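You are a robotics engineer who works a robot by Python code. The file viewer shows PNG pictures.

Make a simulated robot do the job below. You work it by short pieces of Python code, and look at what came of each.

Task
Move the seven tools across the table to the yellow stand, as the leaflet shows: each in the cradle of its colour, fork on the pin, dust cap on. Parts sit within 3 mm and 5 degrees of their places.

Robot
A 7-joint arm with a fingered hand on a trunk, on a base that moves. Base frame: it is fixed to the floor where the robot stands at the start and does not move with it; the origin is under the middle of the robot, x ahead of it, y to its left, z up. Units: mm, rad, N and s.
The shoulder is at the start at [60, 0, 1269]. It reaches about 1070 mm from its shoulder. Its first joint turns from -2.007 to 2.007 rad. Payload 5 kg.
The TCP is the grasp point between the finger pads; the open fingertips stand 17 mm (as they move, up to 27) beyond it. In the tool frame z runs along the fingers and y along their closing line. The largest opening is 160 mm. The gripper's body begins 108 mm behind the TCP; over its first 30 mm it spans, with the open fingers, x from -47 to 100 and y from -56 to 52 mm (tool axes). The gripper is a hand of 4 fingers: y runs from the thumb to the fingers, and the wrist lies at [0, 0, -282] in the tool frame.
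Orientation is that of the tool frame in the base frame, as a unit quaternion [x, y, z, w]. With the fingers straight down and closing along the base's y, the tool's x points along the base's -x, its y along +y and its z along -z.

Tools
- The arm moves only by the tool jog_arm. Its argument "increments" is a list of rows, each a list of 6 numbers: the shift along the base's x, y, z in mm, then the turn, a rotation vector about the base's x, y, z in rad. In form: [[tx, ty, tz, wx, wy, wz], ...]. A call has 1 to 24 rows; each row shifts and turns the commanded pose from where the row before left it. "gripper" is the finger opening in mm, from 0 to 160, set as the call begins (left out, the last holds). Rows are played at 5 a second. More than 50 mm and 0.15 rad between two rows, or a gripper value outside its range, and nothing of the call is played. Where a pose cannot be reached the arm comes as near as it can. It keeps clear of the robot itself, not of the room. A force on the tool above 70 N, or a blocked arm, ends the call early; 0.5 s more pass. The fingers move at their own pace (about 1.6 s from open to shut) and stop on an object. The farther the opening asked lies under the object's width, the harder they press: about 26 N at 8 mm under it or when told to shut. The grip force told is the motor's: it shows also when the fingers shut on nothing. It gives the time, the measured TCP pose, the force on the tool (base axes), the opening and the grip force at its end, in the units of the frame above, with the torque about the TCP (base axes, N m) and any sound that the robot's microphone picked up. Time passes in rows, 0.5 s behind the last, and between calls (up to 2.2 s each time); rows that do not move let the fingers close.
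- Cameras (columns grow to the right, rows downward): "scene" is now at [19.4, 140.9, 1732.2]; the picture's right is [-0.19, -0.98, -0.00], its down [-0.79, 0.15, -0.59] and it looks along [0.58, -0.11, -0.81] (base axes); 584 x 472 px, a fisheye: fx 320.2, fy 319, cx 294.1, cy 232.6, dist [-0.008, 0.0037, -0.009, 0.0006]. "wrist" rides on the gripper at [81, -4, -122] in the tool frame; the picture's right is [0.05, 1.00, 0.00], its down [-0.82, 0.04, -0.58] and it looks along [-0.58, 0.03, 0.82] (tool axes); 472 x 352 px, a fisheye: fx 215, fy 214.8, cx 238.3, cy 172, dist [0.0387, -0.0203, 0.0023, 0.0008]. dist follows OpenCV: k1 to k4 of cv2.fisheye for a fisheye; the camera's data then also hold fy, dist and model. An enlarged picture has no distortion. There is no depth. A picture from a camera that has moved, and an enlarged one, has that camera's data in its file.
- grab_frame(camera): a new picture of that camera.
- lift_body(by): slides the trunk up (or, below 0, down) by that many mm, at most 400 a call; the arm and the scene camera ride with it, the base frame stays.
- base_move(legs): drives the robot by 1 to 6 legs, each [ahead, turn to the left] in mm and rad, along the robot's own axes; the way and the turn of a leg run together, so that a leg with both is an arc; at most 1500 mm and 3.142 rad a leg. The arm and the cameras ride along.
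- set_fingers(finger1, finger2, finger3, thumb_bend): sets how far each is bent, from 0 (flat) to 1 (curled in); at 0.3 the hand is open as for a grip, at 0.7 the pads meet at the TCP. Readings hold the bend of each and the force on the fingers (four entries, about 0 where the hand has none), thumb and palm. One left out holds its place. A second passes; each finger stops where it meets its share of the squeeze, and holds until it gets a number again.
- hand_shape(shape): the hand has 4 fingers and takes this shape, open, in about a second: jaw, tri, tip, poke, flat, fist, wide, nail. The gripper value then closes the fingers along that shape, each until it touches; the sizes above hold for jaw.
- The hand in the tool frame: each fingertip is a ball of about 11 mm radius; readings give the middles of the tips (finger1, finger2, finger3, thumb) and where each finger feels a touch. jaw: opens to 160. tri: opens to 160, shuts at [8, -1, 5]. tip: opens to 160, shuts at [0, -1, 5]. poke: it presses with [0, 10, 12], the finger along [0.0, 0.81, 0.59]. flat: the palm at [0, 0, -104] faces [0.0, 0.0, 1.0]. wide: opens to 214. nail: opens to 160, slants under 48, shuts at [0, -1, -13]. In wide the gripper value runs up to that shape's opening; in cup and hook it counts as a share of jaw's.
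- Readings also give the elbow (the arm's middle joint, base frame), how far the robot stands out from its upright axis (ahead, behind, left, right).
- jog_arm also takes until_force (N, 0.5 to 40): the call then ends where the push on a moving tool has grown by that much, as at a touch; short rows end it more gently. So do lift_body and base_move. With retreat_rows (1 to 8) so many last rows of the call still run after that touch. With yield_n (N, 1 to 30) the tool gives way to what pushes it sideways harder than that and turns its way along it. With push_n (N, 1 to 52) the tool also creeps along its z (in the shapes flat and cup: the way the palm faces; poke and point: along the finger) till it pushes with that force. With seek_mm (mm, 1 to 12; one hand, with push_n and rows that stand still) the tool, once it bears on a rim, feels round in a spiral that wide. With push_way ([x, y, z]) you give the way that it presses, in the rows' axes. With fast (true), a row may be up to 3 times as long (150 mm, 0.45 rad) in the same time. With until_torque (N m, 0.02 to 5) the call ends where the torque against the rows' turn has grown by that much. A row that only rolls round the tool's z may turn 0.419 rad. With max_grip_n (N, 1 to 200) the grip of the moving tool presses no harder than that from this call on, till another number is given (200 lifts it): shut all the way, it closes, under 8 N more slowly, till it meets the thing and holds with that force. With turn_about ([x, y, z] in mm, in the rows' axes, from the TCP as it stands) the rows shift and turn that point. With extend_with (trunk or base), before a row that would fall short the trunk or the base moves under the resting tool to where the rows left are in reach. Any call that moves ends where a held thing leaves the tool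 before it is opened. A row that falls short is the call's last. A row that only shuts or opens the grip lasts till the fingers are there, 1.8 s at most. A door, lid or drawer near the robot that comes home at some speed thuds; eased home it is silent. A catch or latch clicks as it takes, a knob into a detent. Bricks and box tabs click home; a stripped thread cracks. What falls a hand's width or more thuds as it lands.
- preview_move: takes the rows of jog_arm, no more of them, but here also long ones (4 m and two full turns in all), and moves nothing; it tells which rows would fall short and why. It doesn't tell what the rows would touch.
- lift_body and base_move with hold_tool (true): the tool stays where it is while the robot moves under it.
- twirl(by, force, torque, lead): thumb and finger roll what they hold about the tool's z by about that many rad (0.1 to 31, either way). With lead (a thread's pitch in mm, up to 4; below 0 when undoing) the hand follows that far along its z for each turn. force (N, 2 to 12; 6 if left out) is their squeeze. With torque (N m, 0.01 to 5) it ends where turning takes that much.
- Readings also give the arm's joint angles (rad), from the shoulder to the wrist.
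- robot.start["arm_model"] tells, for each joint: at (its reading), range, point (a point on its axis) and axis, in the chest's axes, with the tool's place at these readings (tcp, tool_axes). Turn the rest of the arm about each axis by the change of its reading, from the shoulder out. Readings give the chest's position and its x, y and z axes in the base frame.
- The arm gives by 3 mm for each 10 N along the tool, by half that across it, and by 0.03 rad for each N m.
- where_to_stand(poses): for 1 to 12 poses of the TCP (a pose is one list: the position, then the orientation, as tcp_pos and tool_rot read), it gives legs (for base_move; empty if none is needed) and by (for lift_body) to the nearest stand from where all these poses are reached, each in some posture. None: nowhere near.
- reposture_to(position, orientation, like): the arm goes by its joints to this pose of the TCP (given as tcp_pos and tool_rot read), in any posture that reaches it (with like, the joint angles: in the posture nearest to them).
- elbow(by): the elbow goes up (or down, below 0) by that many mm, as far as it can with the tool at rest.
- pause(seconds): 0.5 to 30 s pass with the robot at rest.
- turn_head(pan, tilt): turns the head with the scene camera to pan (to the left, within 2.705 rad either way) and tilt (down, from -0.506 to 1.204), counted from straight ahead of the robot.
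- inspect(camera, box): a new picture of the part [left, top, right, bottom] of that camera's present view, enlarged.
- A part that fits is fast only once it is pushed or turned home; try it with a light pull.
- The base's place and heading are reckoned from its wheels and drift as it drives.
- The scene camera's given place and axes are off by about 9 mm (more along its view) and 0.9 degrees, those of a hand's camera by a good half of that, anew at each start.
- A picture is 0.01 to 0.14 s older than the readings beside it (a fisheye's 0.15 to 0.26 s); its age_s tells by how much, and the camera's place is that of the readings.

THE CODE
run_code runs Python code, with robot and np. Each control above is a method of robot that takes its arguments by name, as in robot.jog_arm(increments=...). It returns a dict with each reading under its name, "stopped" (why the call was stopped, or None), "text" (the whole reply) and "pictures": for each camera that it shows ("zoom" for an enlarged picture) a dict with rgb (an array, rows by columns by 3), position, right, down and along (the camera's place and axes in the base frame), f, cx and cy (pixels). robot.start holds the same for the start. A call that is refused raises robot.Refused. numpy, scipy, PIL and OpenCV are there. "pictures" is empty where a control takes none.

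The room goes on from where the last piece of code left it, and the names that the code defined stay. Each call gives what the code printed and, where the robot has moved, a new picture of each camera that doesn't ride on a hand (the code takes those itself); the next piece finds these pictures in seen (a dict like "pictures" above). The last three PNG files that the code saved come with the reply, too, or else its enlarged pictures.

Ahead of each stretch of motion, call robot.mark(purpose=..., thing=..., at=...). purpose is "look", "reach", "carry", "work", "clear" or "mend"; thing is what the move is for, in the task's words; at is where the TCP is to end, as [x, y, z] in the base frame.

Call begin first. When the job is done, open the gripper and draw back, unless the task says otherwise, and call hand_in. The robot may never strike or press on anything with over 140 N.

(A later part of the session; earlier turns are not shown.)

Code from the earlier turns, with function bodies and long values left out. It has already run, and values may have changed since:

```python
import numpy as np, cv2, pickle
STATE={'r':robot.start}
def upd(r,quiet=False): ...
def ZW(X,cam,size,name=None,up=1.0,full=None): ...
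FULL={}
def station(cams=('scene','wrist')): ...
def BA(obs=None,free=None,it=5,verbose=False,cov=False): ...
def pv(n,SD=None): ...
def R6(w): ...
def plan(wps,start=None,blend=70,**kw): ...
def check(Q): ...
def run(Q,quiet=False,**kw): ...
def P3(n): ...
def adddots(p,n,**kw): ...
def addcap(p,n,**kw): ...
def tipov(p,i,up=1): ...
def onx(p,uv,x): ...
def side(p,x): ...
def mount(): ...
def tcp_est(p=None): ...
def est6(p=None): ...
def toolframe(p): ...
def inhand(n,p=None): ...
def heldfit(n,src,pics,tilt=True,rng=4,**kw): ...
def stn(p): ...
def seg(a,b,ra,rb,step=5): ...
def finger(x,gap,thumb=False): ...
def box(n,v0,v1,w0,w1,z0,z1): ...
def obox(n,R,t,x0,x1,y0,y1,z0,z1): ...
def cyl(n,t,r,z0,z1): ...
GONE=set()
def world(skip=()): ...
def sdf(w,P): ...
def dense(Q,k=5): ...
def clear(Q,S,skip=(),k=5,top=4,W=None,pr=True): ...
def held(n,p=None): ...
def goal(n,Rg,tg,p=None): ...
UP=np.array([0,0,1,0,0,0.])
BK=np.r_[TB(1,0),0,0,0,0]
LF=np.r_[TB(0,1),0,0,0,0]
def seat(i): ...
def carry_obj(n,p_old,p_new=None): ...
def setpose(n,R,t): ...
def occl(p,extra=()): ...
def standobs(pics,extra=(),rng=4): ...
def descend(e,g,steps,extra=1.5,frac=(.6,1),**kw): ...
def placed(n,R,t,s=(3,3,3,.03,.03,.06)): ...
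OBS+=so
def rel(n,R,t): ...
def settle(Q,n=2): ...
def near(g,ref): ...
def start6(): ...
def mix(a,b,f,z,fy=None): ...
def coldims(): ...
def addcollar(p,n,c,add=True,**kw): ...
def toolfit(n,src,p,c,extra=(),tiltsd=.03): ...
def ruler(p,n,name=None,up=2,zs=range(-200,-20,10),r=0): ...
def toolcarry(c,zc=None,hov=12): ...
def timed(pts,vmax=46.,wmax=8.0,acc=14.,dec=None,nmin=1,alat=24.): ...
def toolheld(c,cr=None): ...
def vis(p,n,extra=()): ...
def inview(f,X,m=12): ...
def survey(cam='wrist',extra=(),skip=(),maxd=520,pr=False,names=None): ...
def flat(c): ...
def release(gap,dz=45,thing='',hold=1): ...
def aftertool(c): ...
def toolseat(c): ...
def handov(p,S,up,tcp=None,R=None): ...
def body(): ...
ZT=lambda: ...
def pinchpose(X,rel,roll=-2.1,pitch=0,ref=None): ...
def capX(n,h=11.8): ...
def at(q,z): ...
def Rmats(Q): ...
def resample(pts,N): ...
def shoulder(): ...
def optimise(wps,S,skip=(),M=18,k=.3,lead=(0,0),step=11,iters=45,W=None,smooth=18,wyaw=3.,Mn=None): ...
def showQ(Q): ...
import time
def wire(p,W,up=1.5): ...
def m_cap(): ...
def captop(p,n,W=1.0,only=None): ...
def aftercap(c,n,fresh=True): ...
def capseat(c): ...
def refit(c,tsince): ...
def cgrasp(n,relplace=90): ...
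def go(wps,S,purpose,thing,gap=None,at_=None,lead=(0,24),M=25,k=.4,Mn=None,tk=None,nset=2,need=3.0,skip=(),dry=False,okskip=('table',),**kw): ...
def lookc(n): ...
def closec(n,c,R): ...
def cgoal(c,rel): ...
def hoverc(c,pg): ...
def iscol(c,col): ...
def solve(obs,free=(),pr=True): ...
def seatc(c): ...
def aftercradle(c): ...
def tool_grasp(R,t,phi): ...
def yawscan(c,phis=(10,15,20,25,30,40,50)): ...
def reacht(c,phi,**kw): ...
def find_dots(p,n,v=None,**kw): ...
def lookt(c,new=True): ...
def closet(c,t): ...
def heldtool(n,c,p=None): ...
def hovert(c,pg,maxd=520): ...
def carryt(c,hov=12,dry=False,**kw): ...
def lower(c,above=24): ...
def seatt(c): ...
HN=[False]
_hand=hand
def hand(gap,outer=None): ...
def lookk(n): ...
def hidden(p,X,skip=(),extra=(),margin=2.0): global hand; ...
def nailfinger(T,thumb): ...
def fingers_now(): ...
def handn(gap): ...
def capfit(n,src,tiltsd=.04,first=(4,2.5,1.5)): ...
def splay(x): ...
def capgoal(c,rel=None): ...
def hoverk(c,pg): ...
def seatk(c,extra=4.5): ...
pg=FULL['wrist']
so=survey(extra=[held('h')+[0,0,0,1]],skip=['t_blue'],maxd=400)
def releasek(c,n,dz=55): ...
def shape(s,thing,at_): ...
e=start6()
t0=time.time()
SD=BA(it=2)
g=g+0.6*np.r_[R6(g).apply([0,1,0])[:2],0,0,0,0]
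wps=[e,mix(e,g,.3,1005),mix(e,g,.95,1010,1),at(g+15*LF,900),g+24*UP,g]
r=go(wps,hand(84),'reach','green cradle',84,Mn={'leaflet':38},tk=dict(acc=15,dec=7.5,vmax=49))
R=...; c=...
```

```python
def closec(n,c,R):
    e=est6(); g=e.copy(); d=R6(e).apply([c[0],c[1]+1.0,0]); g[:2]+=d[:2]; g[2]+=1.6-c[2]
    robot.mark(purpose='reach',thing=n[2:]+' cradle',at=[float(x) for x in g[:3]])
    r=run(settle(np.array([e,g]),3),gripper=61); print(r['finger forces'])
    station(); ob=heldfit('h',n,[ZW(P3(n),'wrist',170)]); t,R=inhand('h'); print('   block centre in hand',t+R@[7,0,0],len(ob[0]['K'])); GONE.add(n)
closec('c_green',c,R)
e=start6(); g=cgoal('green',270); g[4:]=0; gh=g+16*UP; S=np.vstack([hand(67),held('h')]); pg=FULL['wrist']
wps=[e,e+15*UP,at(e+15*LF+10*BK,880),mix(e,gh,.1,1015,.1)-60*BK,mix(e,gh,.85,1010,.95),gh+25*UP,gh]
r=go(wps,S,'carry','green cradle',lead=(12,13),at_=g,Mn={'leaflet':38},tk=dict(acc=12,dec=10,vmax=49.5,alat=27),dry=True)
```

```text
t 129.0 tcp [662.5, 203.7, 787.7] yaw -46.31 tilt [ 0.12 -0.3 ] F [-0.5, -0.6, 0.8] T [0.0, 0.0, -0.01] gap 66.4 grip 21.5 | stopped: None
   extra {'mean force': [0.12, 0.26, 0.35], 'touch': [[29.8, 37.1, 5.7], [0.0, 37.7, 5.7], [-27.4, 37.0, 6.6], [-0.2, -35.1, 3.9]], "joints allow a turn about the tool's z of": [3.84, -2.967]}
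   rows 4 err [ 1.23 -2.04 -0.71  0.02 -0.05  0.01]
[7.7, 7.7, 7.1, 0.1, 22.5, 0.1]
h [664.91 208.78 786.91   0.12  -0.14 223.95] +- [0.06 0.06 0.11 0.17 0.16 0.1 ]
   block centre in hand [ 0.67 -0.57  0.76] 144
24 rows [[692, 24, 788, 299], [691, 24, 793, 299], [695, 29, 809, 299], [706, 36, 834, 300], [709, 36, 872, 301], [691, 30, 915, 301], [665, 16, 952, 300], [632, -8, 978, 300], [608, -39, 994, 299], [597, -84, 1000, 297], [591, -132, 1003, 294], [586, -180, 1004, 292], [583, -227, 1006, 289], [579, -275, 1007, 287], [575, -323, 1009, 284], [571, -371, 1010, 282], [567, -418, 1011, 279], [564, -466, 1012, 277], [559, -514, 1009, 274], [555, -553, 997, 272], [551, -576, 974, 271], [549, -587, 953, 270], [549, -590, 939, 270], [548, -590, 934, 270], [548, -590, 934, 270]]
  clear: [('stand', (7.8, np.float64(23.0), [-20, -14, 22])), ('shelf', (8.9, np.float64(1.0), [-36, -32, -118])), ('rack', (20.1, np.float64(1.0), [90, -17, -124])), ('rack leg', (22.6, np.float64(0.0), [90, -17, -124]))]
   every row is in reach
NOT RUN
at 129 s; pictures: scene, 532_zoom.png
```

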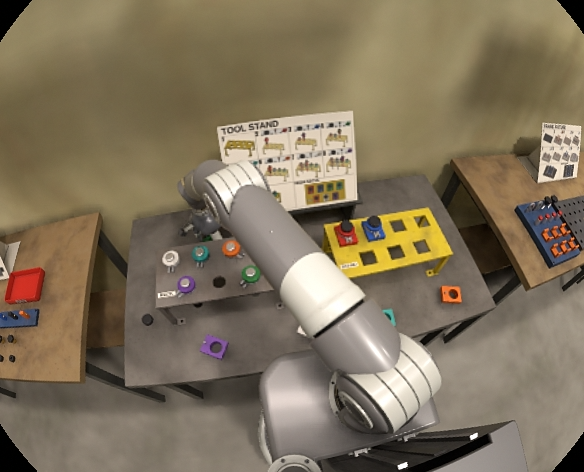

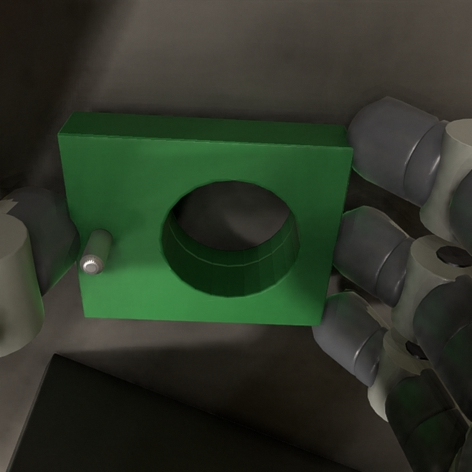

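```python
def rest(r=None):
    return upd(robot.pause(seconds=.5),quiet=True)
r=go(wps,S,'carry','green cradle',lead=(12,13),at_=g,Mn={'leaflet':38},tk=dict(acc=12,dec=10,vmax=49.5,alat=27))
rest(); hoverc('green',pg)
```

```text
24 rows [[692, 24, 788, 299], [691, 24, 793, 299], [695, 29, 809, 299], [706, 36, 834, 300], [709, 36, 872, 301], [691, 30, 915, 301], [665, 16, 952, 300], [632, -8, 978, 300], [608, -39, 994, 299], [597, -84, 1000, 297], [591, -132, 1003, 294], [586, -180, 1004, 292], [583, -227, 1006, 289], [579, -275, 1007, 287], [575, -323, 1009, 284], [571, -371, 1010, 282], [567, -418, 1011, 279], [564, -466, 1012, 277], [559, -514, 1009, 274], [555, -553, 997, 272], [551, -576, 974, 271], [549, -587, 953, 270], [549, -590, 939, 270], [548, -590, 934, 270], [548, -590, 934, 270]]
  clear: [('stand', (7.8, np.float64(23.0), [-20, -14, 22])), ('shelf', (8.9, np.float64(1.0), [-36, -32, -118])), ('rack', (20.1, np.float64(1.0), [90, -17, -124])), ('rack leg', (22.6, np.float64(0.0), [90, -17, -124]))]
   every row is in reach
t 133.9 tcp [685.2, -426.6, 935.1] yaw -75.05 tilt [0.23 0.11] F [-0.2, 0.4, -1.5] T [0.0, -0.01, 0.0] gap 66.1 grip 16.4 | stopped: None
   extra {'touch': [[30.2, 35.9, 6.5], [0.4, 36.8, 5.8], [-27.8, 36.9, 6.2], [-0.2, -35.5, 4.2]], "joints allow a turn about the tool's z of": [4.887, -2.618]}
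   rows 24 err [ 1.96  0.14  0.61 -0.16  0.11 -0.23]
st_wrist_134.4 [ 0.29  0.05  1.74  0.04 -0.07  0.04] +- [0.08 0.06 0.06 0.02 0.02 0.01]
    [('c_blue', 47, 0.27), ('k_G', 67, 0.09), ('stand', 134, 0.11), ('stand', 108, 0.18), ('stand', 21, 0.33)]
h [ 691.25 -423.84  933.85    0.04   -0.58  195.83] +- [0.08 0.09 0.17 0.19 0.27 0.15]
   block centre in hand [ 0.34 -0.02  1.12] 99
goal-est [ -2.    -0.5  -16.05  -0.38  -0.04   0.58]
at 134 s; pictures: scene, a.png
```

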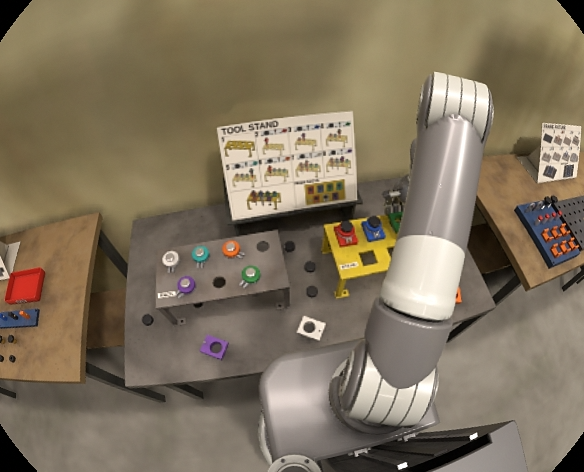

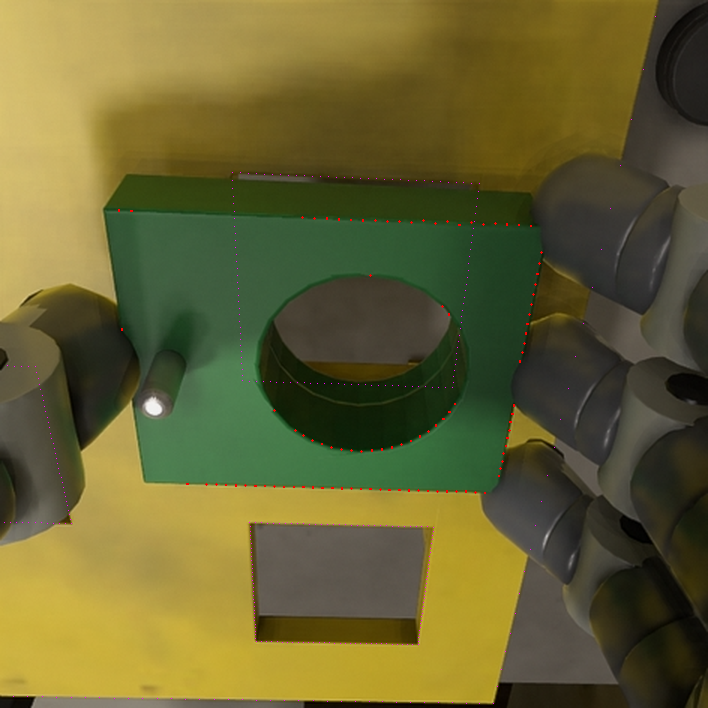

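```python
_ic5=iscol
def iscol(c,col):
    rg={'red':(345,14,.3),'orange':(12,38,.4),'green':(95,160,.22),'teal':(150,195,.22),'blue':(200,242,.22),'purple':(250,300,.2)}
    if col.rstrip('~') in rg:
        a,b,s=rg[col.rstrip('~')]; c=np.asarray(c,np.float32); h=cv2.cvtColor(c.reshape(-1,1,3)/255,cv2.COLOR_RGB2HSV).reshape(c.shape)
        return (((h[...,0]-a)%360)<((b-a)%360))&(h[...,1]>s)&(h[...,2]>(.1 if col.endswith('~') else .2))
    return _ic5(c,col)
ph=ZW(P3('h'),'wrist',170); ob=heldfit('h','h',[ph],rng=0); t,R=inhand('h'); print(t+R@[7,0,0],len(ob[0]['K'])); d=goal('h',*seat(2))-est6(); print(d)
if np.abs(d[:2]).max()<3.5:
    r,g=seatc('green')
    if abs(r['tcp_pos'][2]-g[2])<3: release(80,55,'green cradle'); aftercradle('green')
yawscan('green')
```

```text
h [ 691.18 -423.77  934.14    0.31   -0.13  195.48] +- [0.05 0.07 0.11 0.14 0.21 0.1 ]
[ 0.48 -0.07  0.79] 129
[ -1.92  -0.61 -16.38  -0.04  -0.31   0.13]
t 136.2 tcp [681.7, -428.3, 926.8] yaw -74.89 tilt [0.14 0.18] F [0.1, 0.6, 1.8] T [0.08, 0.08, 0.01] gap 66.0 grip 16.3 | stopped: stopped in row 6: the force on the tool changed by as much as was asked; the commanded pose now lies on the row's line, as far along as the tool got
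   extra {'touch': [[29.8, 36.2, 7.1], [-0.6, 37.2, 6.0], [-27.8, 37.3, 6.3], [0.8, -35.0, 4.3]], "joints allow a turn about the tool's z of": [4.887, -2.618], 'stopped in row 6': "the force on the tool changed by as much as was asked; the commanded pose now lies on the row's line, as far along as the tool got"}
   rows 8 err [-1.   -1.61  9.79  0.13  0.14  0.14]
[5.7, 5.7, 5.0, 0.1, 16.2, 0.0] target z 918.5
10 143 t_orange 24.6 shelf -13.1
15 148 t_orange 27.7 shelf -12.8
20 153 t_orange 31.3 shelf -10.8
25 158 t_orange 35.2 shelf -8.4
30 163 t_orange 39.4 shelf -5.4
40 173 t_orange 48.4 shelf 2.0
50 183 t_orange 56.6 rack 6.6
at 136 s; pictures: scene, 548_zoom.png
```

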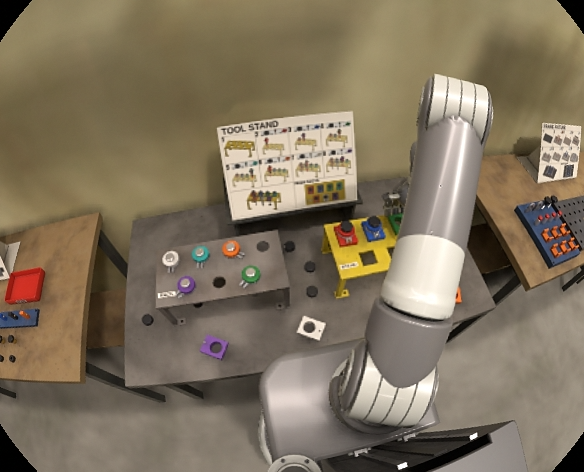

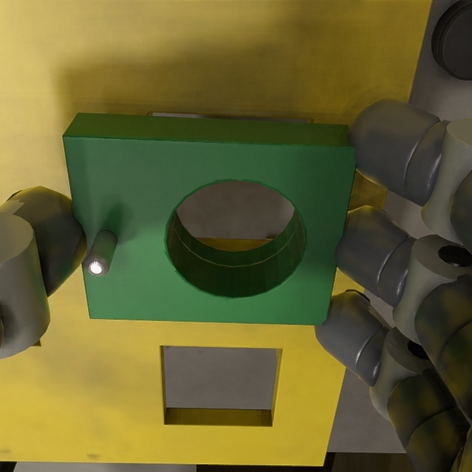

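```python
pg=FULL['wrist']; hoverc('green',pg); print(STATE['r']['ft_torque'])
```

```text
st_wrist_136.2 [-0.45  0.12 -0.29 -0.06 -0.03  0.03] +- [0.14 0.07 0.07 0.02 0.03 0.02]
    [('k_G', 61, 0.11), ('stand', 133, 0.05), ('stand', 109, 0.11), ('stand', 26, 0.12)]
h [ 689.65 -424.52  925.15    2.03    0.66  195.44] +- [0.06 0.07 0.12 0.14 0.2  0.1 ]
   block centre in hand [ 0.28 -0.01  0.73] 129
goal-est [-0.4   0.16 -7.43  0.02 -2.02 -0.66]
[0.08, 0.08, 0.01]
at 136 s; pictures: a.png
```

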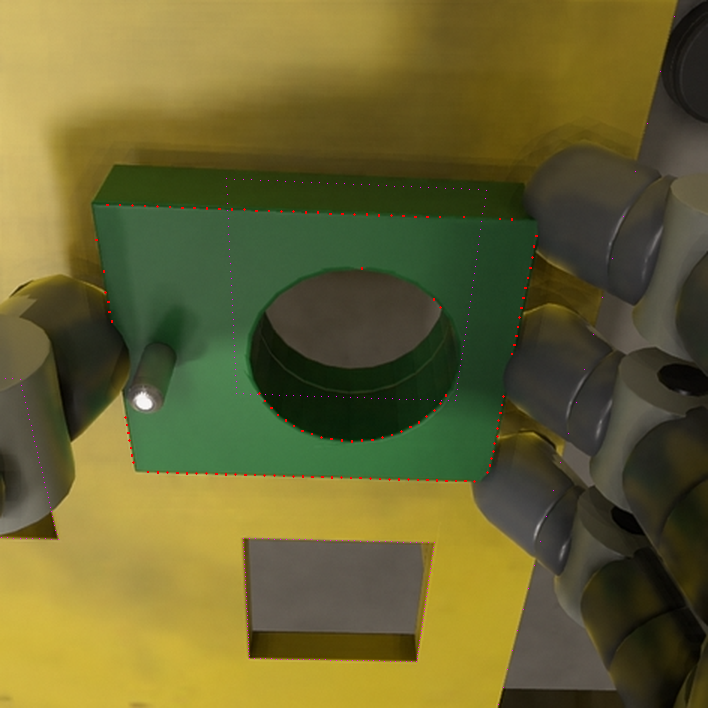

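```python
g=goal('h',*seat(2))-0.6*LF; e=est6(); robot.mark(purpose='mend',thing='green cradle',at=[float(x) for x in g[:3]])
a_=at(g,e[2]+1.6); zs=e[2]+np.array([1.6,1.0,-.5,-2.3,-4.2,-6,-7.5,-8.6,-9.2])
Q=np.array([e,(e+a_)/2+.6*UP]+[at(g,z) for z in zs]); r=run(Q,until_force=7); print(r['finger forces'],'target',g[2])
if abs(r['tcp_pos'][2]-g[2])<3: release(80,55,'green cradle'); aftercradle('green'); yawscan('green')
else: hoverc('green',FULL['wrist'])
```

```text
t 139.0 tcp [682.6, -427.3, 919.1] yaw -74.88 tilt [ 0.9  -1.84] F [-0.8, -0.4, 1.1] T [0.07, -0.08, 0.02] gap 66.0 grip 16.2 | stopped: stopped in row 10: the force on the tool changed by as much as was asked; the commanded pose now lies on the row's line, as far along as the tool got
   extra {'touch': [[31.9, 39.1, 10.4], [0.5, 37.2, 6.2], [-28.1, 37.2, 5.8], [-0.6, -34.5, 4.2]], "joints allow a turn about the tool's z of": [4.887, -2.793], 'stopped in row 10': "the force on the tool changed by as much as was asked; the commanded pose now lies on the row's line, as far along as the tool got"}
   rows 10 err [-0.14 -0.22  2.41  0.04 -0.04 -0.01]
[7.9, 5.6, 5.1, 0.0, 16.7, 0.0] target 918.4645944494904
t 141.5 tcp [681.5, -427.3, 974.1] yaw -75.04 tilt [ 0.83 -1.93] F [0.0, 0.5, -0.4] T [-0.01, -0.02, 0.0] gap 79.6 grip 0.1 | stopped: None
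   extra {"joints allow a turn about the tool's z of": [5.236, -2.618]}
   rows 7 err [-1.1   0.    0.   -0.16 -0.09  0.07]
st_wrist_141.5 [ 0.41 -0.61 -0.08 -0.01 -0.04  0.03] +- [0.07 0.09 0.05 0.02 0.01 0.01]
    [('c_teal', 96, 0.1), ('k_E', 40, 0.03), ('k_G', 78, 0.07), ('stand', 155, 0.1), ('stand', 114, 0.18), ('c_green', 160, 0.08)]
c_green off [ 0.29 -0.3  -0.01] rot [-0.02 -0.    0.37]
c_green off [ 0.29 -0.3  -0.01] rot [-0.    0.    0.37]
10 143 t_orange 24.6 k_E 9.0
15 148 t_orange 27.7 k_E 11.5
20 153 t_orange 31.3 t_blue 13.4
25 158 t_orange 35.2 t_blue 15.8
30 163 t_orange 39.4 t_blue 18.7
40 173 t_orange 48.4 c_blue 24.1
50 183 t_orange 56.6 c_blue 29.0
at 141 s; pictures: scene, a.png
```

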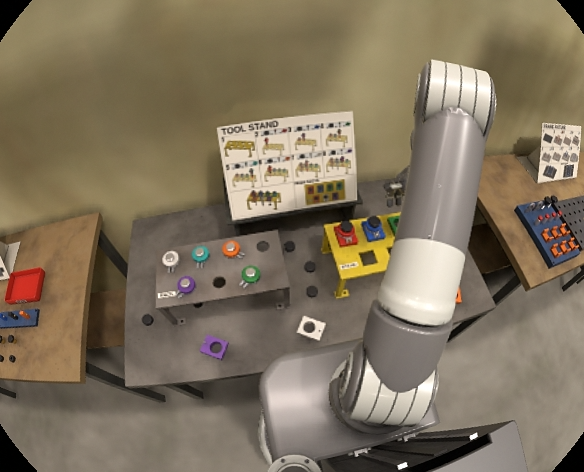

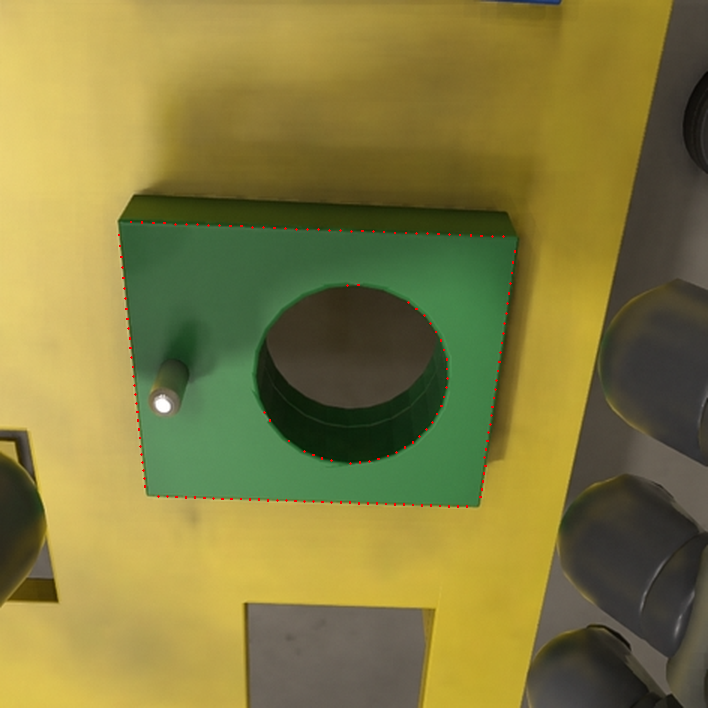

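```python
t=reacht('green',35,tk=dict(acc=15,dec=8))
if t is not None and np.abs(t[:2]).max()<4 and abs(t[2]+9.7)<2.5: r=closet('green',t)
```

```text
20 rows [[547, -589, 974, 270], [546, -584, 976, 269], [545, -567, 980, 265], [542, -538, 988, 259], [537, -500, 994, 251], [530, -461, 997, 243], [523, -421, 998, 235], [515, -381, 998, 227], [508, -341, 998, 218], [500, -301, 998, 210], [492, -261, 998, 202], [485, -221, 998, 194], [477, -181, 997, 186], [470, -146, 994, 179], [464, -118, 987, 173], [458, -101, 971, 169], [456, -98, 952, 168], [456, -97, 941, 168], [456, -97, 937, 168], [456, -97, 937, 168], [456, -97, 937, 168]]
  clear: [('t_green', (6.7, np.float64(17.0), [0, 44, 6])), ('k_E', (24.4, np.float64(3.4), [30, 44, 6])), ('k_D', (28.0, np.float64(6.4), [30, 44, 6])), ('c_green', (30.7, np.float64(0.0), [0, -46, 4]))]
   every row is in reach
t 145.5 tcp [466.4, 23.1, 937.5] yaw -177.25 tilt [-0.13  0.46] F [-0.5, 0.4, -0.6] T [-0.03, -0.03, 0.0] gap 65.1 grip 0.2 | stopped: None
   extra {'mean force': [-0.22, -0.26, -0.14], "joints allow a turn about the tool's z of": [2.269, -5.934]}
   rows 20 err [ 0.81 -1.99  0.04 -0.15  0.46  0.13]
h [465.67  23.56 947.84   0.08   0.11 147.98] +- [0.12 0.02 0.17 0.08 0.07 0.07]
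   n [6, 72, 43] rms [0.02, 0.12, 0.11]
tool in hand [ 0.33 -1.36 -9.78]
shift [0.56 1.39 0.08]
t 148.4 tcp [467.6, 26.2, 937.6] yaw -177.25 tilt [-0.13  0.46] F [0.1, -0.9, 0.0] T [-0.02, 0.01, 0.03] gap 33.8 grip 23.5 | stopped: None
   extra {'mean force': [0.21, -0.27, 0.22], 'touch': [[22.1, 8.8, 7.6], [-0.8, 24.5, 6.1], [-22.9, 13.9, 6.3], [1.0, -26.1, 4.2]], "joints allow a turn about the tool's z of": [2.269, -5.76]}
   rows 12 err [ 1.66  2.58 -0.54 -0.06  0.17 -0.04]
[4.3, 1.7, 2.9, 0.0, 6.6, 0.0]
h [464.68  26.02 946.55   0.13   0.16 149.47] +- [0.15 0.03 0.21 0.12 0.09 0.08]
   n [6, 36, 42] rms [0.01, 0.12, 0.1]
   in hand [-1.6 -0.8 -9. ]
at 148 s; pictures: scene, a.png
```

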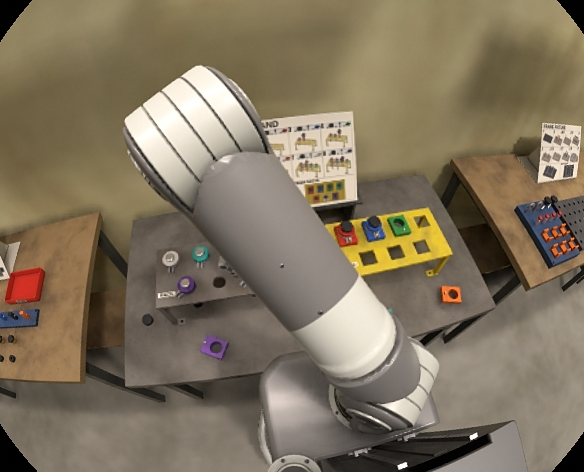

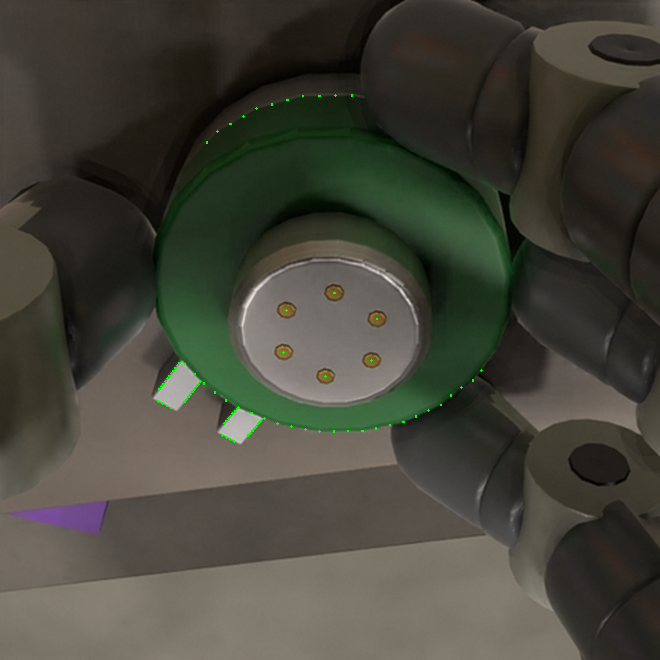

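```python
def firm(c):
    r=rest(); print(r['finger forces'],r['force']); station(); p=ZW(P3('h'),'wrist',130); toolfit('h','h',p,c); print('   in hand',inhand('h')[0]); return r['finger forces'][4]>15
if firm('green'): r=carryt('green')
```

```text
[8.3, 5.8, 8.1, 0.0, 16.5, 0.1] [0.3, -1.0, -0.4]
h [465.4   25.73 946.41   0.4    0.16 149.61] +- [0.15 0.03 0.21 0.12 0.09 0.08]
   n [6, 35, 42] rms [0.02, 0.13, 0.1]
   in hand [-1.72 -0.05 -9.74]
24 rows [[458, -97, 937, 168], [458, -97, 940, 168], [458, -97, 950, 168], [458, -97, 966, 168], [458, -97, 989, 168], [458, -97, 1018, 168], [458, -97, 1051, 168], [459, -101, 1077, 168], [463, -123, 1091, 170], [469, -156, 1097, 173], [476, -196, 1099, 177], [483, -239, 1101, 181], [491, -283, 1102, 185], [499, -327, 1103, 189], [507, -370, 1103, 193], [515, -414, 1104, 196], [523, -457, 1104, 200], [531, -500, 1101, 204], [540, -535, 1092, 208], [547, -559, 1077, 211], [553, -575, 1065, 213], [555, -585, 1058, 214], [556, -588, 1055, 214], [556, -588, 1055, 214], [556, -588, 1055, 214]]
  clear: [('t_orange', (43.1, np.float64(0.0), [30, 16, 6])), ('t_teal', (80.0, np.float64(0.0), [5, -70, -53])), ('t_purple', (92.4, np.float64(0.0), [-5, -70, -53])), ('k_E', (97.5, np.float64(22.0), [0, -37, 4]))]
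  clear: [('rack', (8.5, np.float64(0.0), [1, 12, 121])), ('c_green', (12.0, np.float64(16.0), [1, 12, 121])), ('k_E', (16.9, np.float64(11.8), [11, -3, 121])), ('t_blue', (23.8, np.float64(11.6), [11, -3, 121]))]
every row is in reach
t 153.7 tcp [689.3, -423.7, 1055.4] yaw -131.23 tilt [0.21 0.09] F [-0.1, 0.4, -2.2] T [0.0, -0.01, 0.02] gap 33.2 grip 26.2 | stopped: None
   extra {'mean force': [0.11, 0.23, -3.43], 'touch': [[24.2, 9.4, 6.8], [0.0, 25.7, 5.9], [-22.7, 14.8, 6.5], [0.0, -24.4, 3.8]], "joints allow a turn about the tool's z of": [4.538, -3.491]}
   rows 24 err [-0.8  -0.78  0.42 -0.34  0.09 -0.21]
[10.2, 7.9, 9.9, 0.0, 21.6, 0.1]
st_wrist_153.7 [ 0.47 -1.79  0.47  0.19  0.08 -0.09] +- [0.05 0.1  0.06 0.02 0.01 0.01]
    [('c_red', 66, 0.11), ('c_blue', 72, 0.21), ('c_teal', 97, 0.06), ('c_green', 81, 0.12), ('k_D', 71, 0.09), ('k_E', 62, 0.08), ('k_G', 80, 0.13), ('stand', 172, 0.1), ('stand', 23, 0.07), ('stand', 34, 0.16)]
h [ 688.83 -425.99 1065.14    0.57    0.96  195.6 ] +- [0.18 0.19 0.35 0.14 0.09 0.11]
   n [4, 18, 33] rms [0.03, 0.1, 0.11]
   in hand [-1.84  0.66 -9.11]
c_green off [ 0.3  -0.22 -0.12] rot [0.   0.   0.37]
goal-est [   0.22    1.64 -118.24    0.22   -0.56   -0.97] adj [ 0.47 -1.79  0.47]
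at 154 s; pictures: scene, a.png
```

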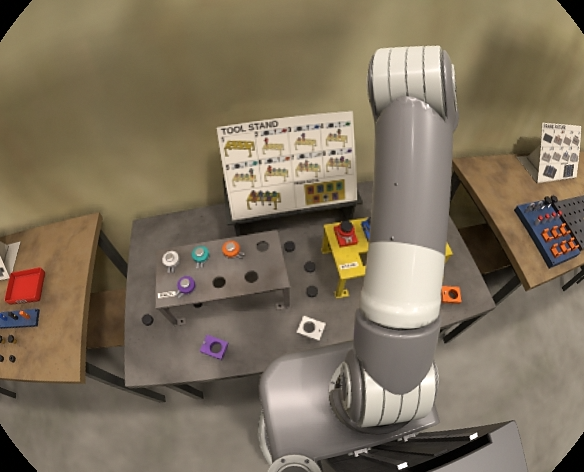

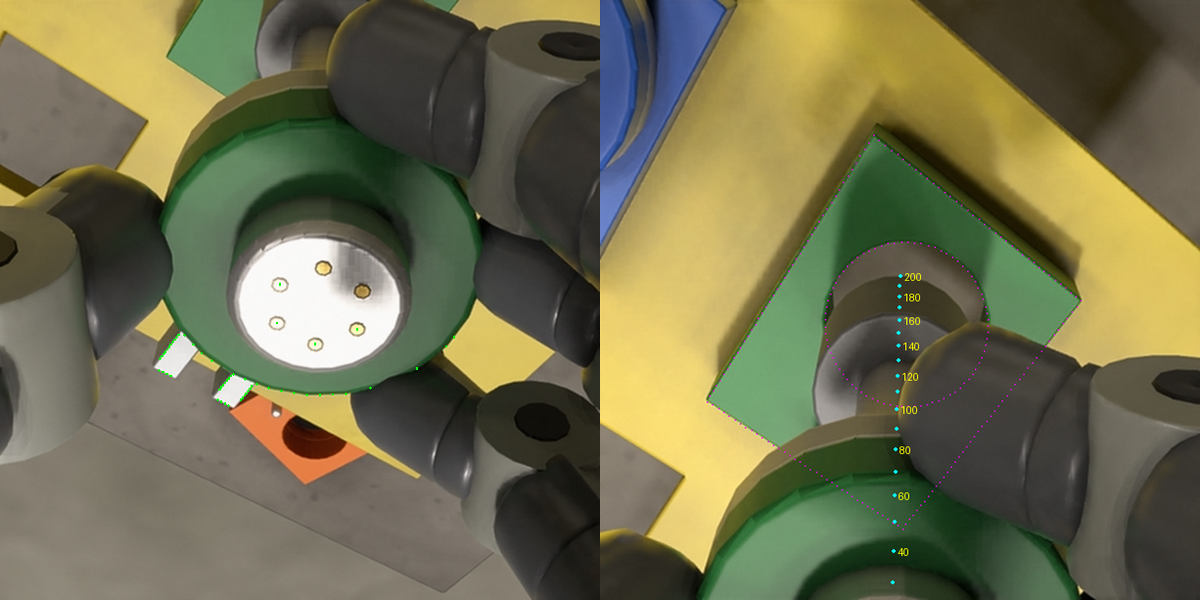

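```python
lower('green')
```

```text
t 156.2 tcp [689.2, -421.9, 961.4] yaw -130.72 tilt [ 1.21 -0.71] F [0.2, -0.7, -2.9] T [0.0, 0.03, -0.02] gap 33.2 grip 25.9 | stopped: None
   extra {'mean force': [0.25, -0.5, -3.26], 'touch': [[22.6, 9.7, 6.8], [-0.4, 26.4, 6.2], [-23.2, 13.8, 6.6], [0.3, -24.3, 4.1]], "joints allow a turn about the tool's z of": [4.189, -3.665]}
   rows 12 err [-0.59  0.58 -0.4   0.21 -0.39 -0.09]
st_wrist_156.2 [ 1.21  0.27 -1.02  0.04  0.07 -0.04] +- [0.07 0.08 0.06 0.02 0.02 0.01]
    [('c_blue', 54, 0.18), ('k_E', 57, 0.11), ('k_G', 77, 0.15), ('stand', 124, 0.08), ('stand', 92, 0.13), ('stand', 13, 0.12)]
h [ 688.62 -424.01  969.95   -0.38    0.21  196.02] +- [0.17 0.2  0.35 0.14 0.09 0.11]
   n [4, 19, 34] rms [0.03, 0.12, 0.14]
   in hand [-1.89  0.7  -8.95]
c_green off [ 0.3  -0.22 -0.12] rot [0.   0.   0.37]
goal-est [  0.32  -0.19 -23.03  -0.21   0.38  -0.21] adj [ 1.21  0.27 -1.02]
at 156 s; pictures: scene, a.png
```

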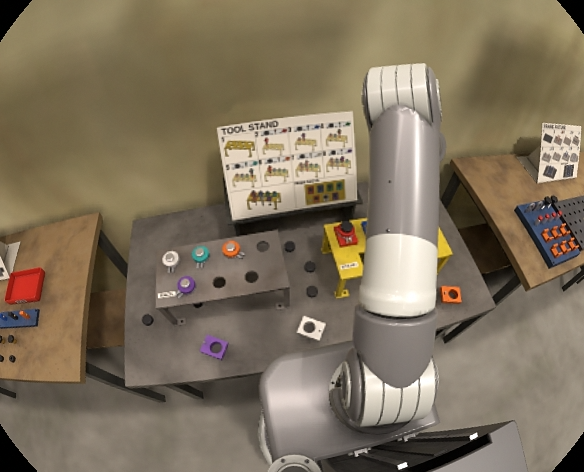

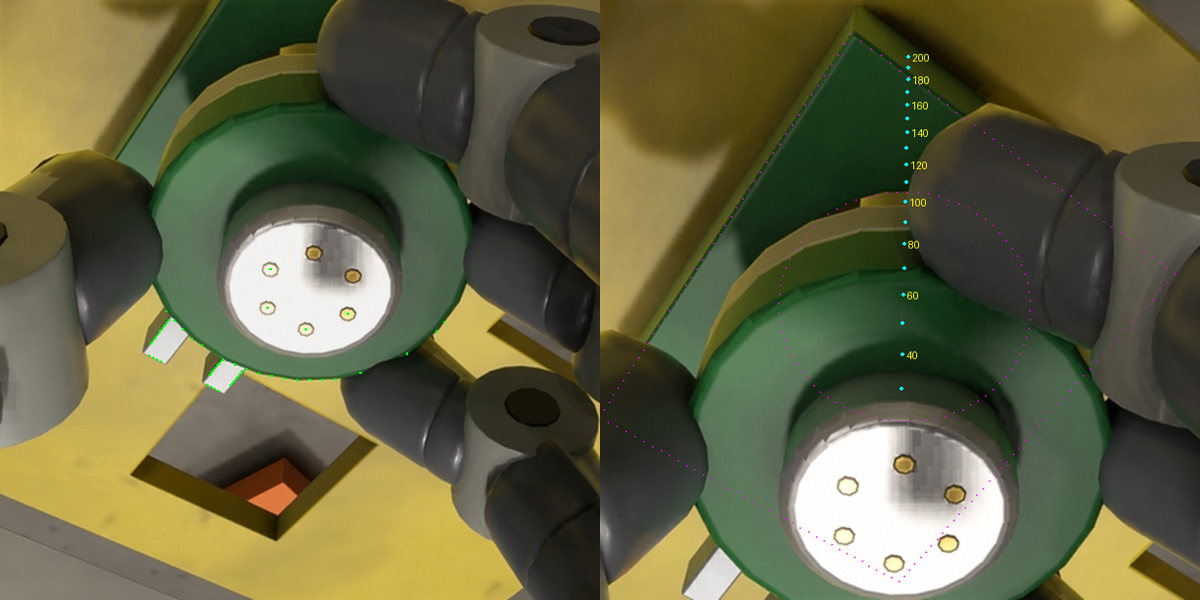

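```python
if seatt('green'):
    release(62,45,'green tool'); aftertool('green')
```

```text
t 158.2 tcp [690.8, -423.0, 937.7] yaw -130.72 tilt [ 1.12 -0.24] F [-0.5, 0.3, -0.6] T [-0.02, 0.02, 0.01] gap 33.2 grip 26.3 | stopped: None
   extra {'touch': [[21.8, 8.7, 6.0], [-0.3, 25.5, 6.2], [-23.4, 13.9, 5.3], [0.4, -25.2, 3.9]], "joints allow a turn about the tool's z of": [3.84, -3.665]}
   rows 9 err [ 0.98 -0.58  2.23  0.24  0.23  0.04]
target z 938.0
seated True
t 160.8 tcp [690.0, -422.2, 981.5] yaw -130.72 tilt [ 1.12 -0.24] F [-1.0, 1.3, 0.9] T [-0.01, -0.01, 0.03] gap 63.2 grip 0.0 | stopped: None
   extra {"joints allow a turn about the tool's z of": [4.189, -3.665]}
   rows 7 err [-0.29  0.95 -1.28 -0.08  0.03  0.02]
   dropped c_green 2.8
st_wrist_160.8 [-0.83  0.23  0.42  0.03  0.08  0.01] +- [0.07 0.08 0.06 0.01 0.02 0.01]
    [('t_green', 6, 0.03), ('t_green', 43, 0.11), ('t_green', 23, 0.04), ('c_red', 38, 0.45), ('c_blue', 75, 0.2), ('k_E', 67, 0.1), ('k_G', 76, 0.11), ('stand', 132, 0.12), ('stand', 127, 0.12), ('stand', 15, 0.14)]
t_green off [-1.81 -0.31  0.28] rot [0.01 0.   0.66]
c_green off [ 0.3  -0.22 -0.12] rot [0.   0.   0.37]
at 161 s; pictures: scene, b.png, a.png
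```

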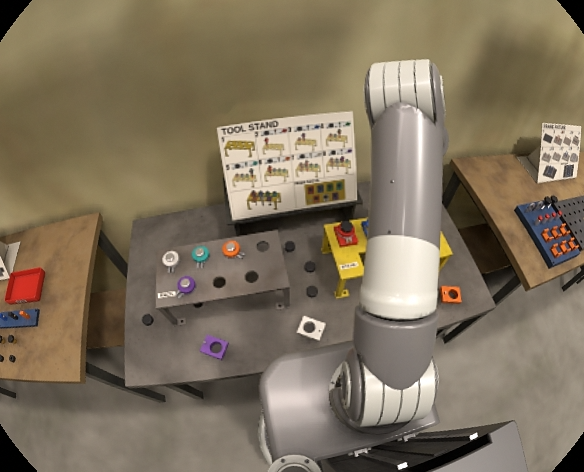

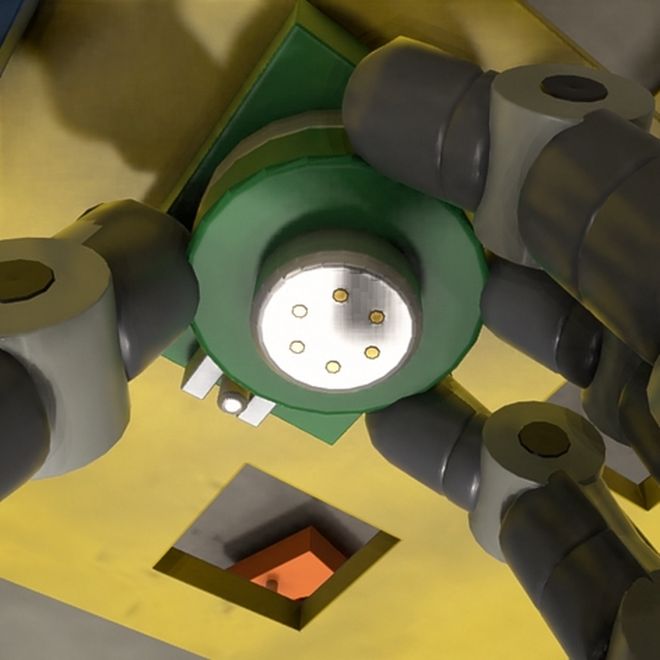

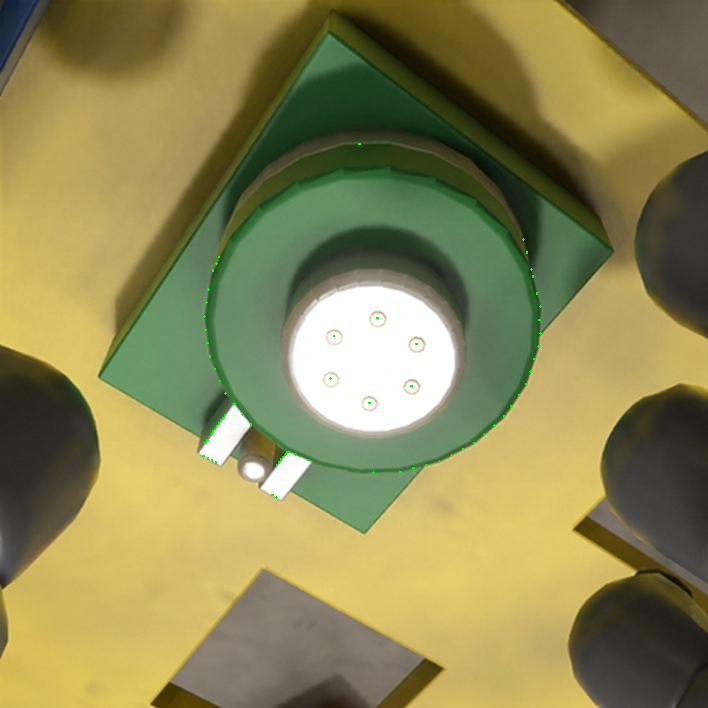

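```python
import inspect
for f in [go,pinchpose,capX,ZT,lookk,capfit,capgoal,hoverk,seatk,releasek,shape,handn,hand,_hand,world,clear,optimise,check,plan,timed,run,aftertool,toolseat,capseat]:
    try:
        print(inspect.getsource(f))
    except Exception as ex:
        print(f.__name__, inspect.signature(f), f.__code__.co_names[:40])
```

```text
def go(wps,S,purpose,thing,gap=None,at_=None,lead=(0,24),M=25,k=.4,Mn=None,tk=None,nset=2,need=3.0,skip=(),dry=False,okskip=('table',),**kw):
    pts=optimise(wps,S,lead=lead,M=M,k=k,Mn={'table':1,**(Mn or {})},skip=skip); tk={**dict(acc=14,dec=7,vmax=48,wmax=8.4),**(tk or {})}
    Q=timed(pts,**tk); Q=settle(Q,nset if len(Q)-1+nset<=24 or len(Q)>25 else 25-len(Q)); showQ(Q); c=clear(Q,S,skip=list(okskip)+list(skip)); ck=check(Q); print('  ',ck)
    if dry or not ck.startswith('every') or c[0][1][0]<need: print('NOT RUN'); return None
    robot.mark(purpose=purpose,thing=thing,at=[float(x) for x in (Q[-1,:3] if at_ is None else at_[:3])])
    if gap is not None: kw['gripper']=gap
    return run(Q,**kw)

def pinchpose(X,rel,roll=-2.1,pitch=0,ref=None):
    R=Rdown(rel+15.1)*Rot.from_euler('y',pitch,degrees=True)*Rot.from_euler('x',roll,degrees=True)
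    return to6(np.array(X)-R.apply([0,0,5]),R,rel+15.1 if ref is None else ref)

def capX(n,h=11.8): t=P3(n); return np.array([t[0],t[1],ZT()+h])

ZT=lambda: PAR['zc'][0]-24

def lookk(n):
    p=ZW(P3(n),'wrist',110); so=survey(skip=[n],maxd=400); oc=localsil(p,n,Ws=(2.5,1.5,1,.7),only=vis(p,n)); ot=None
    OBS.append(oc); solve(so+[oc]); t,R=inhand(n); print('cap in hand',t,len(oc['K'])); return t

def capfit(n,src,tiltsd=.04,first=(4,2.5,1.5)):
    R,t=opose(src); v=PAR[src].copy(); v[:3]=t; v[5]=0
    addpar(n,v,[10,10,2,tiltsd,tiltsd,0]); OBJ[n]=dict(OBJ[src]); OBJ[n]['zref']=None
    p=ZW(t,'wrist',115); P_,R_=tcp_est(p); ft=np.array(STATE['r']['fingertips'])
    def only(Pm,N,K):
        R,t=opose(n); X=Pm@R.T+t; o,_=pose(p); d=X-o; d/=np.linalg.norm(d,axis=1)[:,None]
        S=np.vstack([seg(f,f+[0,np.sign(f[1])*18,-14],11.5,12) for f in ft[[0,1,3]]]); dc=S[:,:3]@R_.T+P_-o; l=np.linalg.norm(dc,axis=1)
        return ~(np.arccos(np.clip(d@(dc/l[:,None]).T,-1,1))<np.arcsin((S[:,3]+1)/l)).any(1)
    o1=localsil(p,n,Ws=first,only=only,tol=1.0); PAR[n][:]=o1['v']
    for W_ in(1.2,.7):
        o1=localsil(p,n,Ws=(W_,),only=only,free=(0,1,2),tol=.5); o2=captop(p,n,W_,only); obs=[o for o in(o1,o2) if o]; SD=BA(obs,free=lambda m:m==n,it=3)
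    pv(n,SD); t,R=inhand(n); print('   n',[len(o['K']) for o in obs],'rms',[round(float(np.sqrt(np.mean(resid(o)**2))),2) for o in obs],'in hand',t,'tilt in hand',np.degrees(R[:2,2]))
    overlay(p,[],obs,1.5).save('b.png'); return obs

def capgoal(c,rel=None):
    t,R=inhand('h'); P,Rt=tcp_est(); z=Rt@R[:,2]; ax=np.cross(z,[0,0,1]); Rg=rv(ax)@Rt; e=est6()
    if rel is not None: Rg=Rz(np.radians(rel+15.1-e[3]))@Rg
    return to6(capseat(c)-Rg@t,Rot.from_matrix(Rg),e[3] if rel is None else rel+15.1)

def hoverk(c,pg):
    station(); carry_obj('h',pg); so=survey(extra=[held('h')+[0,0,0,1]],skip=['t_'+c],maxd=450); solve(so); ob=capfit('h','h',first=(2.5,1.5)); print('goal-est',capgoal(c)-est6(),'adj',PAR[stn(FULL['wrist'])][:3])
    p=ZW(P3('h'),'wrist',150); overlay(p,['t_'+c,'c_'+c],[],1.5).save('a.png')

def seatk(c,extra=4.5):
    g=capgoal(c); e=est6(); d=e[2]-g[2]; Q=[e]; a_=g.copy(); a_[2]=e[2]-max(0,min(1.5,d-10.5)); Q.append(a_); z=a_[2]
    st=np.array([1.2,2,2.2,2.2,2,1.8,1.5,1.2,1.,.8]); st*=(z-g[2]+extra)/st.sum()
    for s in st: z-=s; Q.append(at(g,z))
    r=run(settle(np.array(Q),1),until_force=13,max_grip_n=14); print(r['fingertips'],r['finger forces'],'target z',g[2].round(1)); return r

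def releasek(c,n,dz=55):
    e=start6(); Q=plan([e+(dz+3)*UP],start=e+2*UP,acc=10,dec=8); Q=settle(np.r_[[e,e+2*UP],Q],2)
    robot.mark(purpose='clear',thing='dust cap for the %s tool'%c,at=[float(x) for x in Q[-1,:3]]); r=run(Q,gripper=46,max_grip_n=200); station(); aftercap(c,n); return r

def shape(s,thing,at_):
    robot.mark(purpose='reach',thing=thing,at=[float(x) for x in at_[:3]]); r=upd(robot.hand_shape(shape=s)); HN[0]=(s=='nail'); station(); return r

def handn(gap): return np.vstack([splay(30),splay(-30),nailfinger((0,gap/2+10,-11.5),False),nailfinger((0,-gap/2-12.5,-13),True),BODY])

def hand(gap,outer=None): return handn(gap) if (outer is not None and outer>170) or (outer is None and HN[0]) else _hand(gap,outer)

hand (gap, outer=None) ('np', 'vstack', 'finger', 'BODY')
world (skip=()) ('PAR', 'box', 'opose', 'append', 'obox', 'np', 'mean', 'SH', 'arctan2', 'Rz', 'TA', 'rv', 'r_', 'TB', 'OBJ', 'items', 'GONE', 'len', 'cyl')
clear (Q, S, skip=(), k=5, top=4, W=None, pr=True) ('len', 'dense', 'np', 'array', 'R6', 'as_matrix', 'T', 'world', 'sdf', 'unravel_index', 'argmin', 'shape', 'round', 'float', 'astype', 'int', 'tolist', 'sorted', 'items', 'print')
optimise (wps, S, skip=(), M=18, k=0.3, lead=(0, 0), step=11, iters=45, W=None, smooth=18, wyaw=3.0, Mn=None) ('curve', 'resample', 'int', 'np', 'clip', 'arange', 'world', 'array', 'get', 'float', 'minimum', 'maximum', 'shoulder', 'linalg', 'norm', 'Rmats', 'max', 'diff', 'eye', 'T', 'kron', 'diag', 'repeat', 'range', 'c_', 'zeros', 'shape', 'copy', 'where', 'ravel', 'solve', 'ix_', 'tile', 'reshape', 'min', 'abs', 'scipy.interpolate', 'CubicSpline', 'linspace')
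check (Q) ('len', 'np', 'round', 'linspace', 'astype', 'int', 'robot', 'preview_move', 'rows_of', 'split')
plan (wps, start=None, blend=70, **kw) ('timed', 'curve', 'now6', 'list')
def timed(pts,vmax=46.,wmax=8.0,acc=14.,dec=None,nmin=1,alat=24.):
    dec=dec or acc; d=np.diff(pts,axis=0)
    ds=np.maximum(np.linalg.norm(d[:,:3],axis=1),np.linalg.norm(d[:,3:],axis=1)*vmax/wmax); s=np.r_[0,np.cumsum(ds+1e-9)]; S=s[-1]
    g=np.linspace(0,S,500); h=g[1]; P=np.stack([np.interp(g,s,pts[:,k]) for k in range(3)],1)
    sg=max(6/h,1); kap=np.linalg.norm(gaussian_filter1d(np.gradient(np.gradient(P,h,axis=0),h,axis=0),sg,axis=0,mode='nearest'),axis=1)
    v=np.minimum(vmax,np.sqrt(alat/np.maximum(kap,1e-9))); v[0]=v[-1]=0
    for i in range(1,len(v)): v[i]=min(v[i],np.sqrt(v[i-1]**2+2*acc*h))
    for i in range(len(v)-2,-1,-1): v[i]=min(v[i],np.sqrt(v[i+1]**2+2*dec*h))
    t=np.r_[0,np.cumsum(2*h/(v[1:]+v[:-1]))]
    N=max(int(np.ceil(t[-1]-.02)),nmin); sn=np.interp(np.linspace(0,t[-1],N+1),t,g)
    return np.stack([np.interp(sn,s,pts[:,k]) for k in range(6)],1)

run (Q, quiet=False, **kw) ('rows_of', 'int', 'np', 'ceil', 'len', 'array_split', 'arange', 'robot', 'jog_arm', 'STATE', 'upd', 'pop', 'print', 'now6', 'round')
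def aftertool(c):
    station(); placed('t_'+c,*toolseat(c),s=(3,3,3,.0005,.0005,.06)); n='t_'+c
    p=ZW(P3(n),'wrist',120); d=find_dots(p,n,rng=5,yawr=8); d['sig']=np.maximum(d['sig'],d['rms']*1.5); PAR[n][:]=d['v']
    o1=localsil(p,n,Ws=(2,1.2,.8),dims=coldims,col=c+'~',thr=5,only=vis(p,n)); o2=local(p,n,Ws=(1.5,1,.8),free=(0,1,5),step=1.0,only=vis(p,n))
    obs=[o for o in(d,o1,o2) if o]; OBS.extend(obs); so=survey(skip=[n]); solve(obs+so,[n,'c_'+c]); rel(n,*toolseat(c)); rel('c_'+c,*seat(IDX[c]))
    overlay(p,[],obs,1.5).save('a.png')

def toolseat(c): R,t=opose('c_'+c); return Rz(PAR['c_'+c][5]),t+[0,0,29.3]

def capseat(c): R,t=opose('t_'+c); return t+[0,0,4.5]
at 161 s; pictures: none, as the robot has not moved
```

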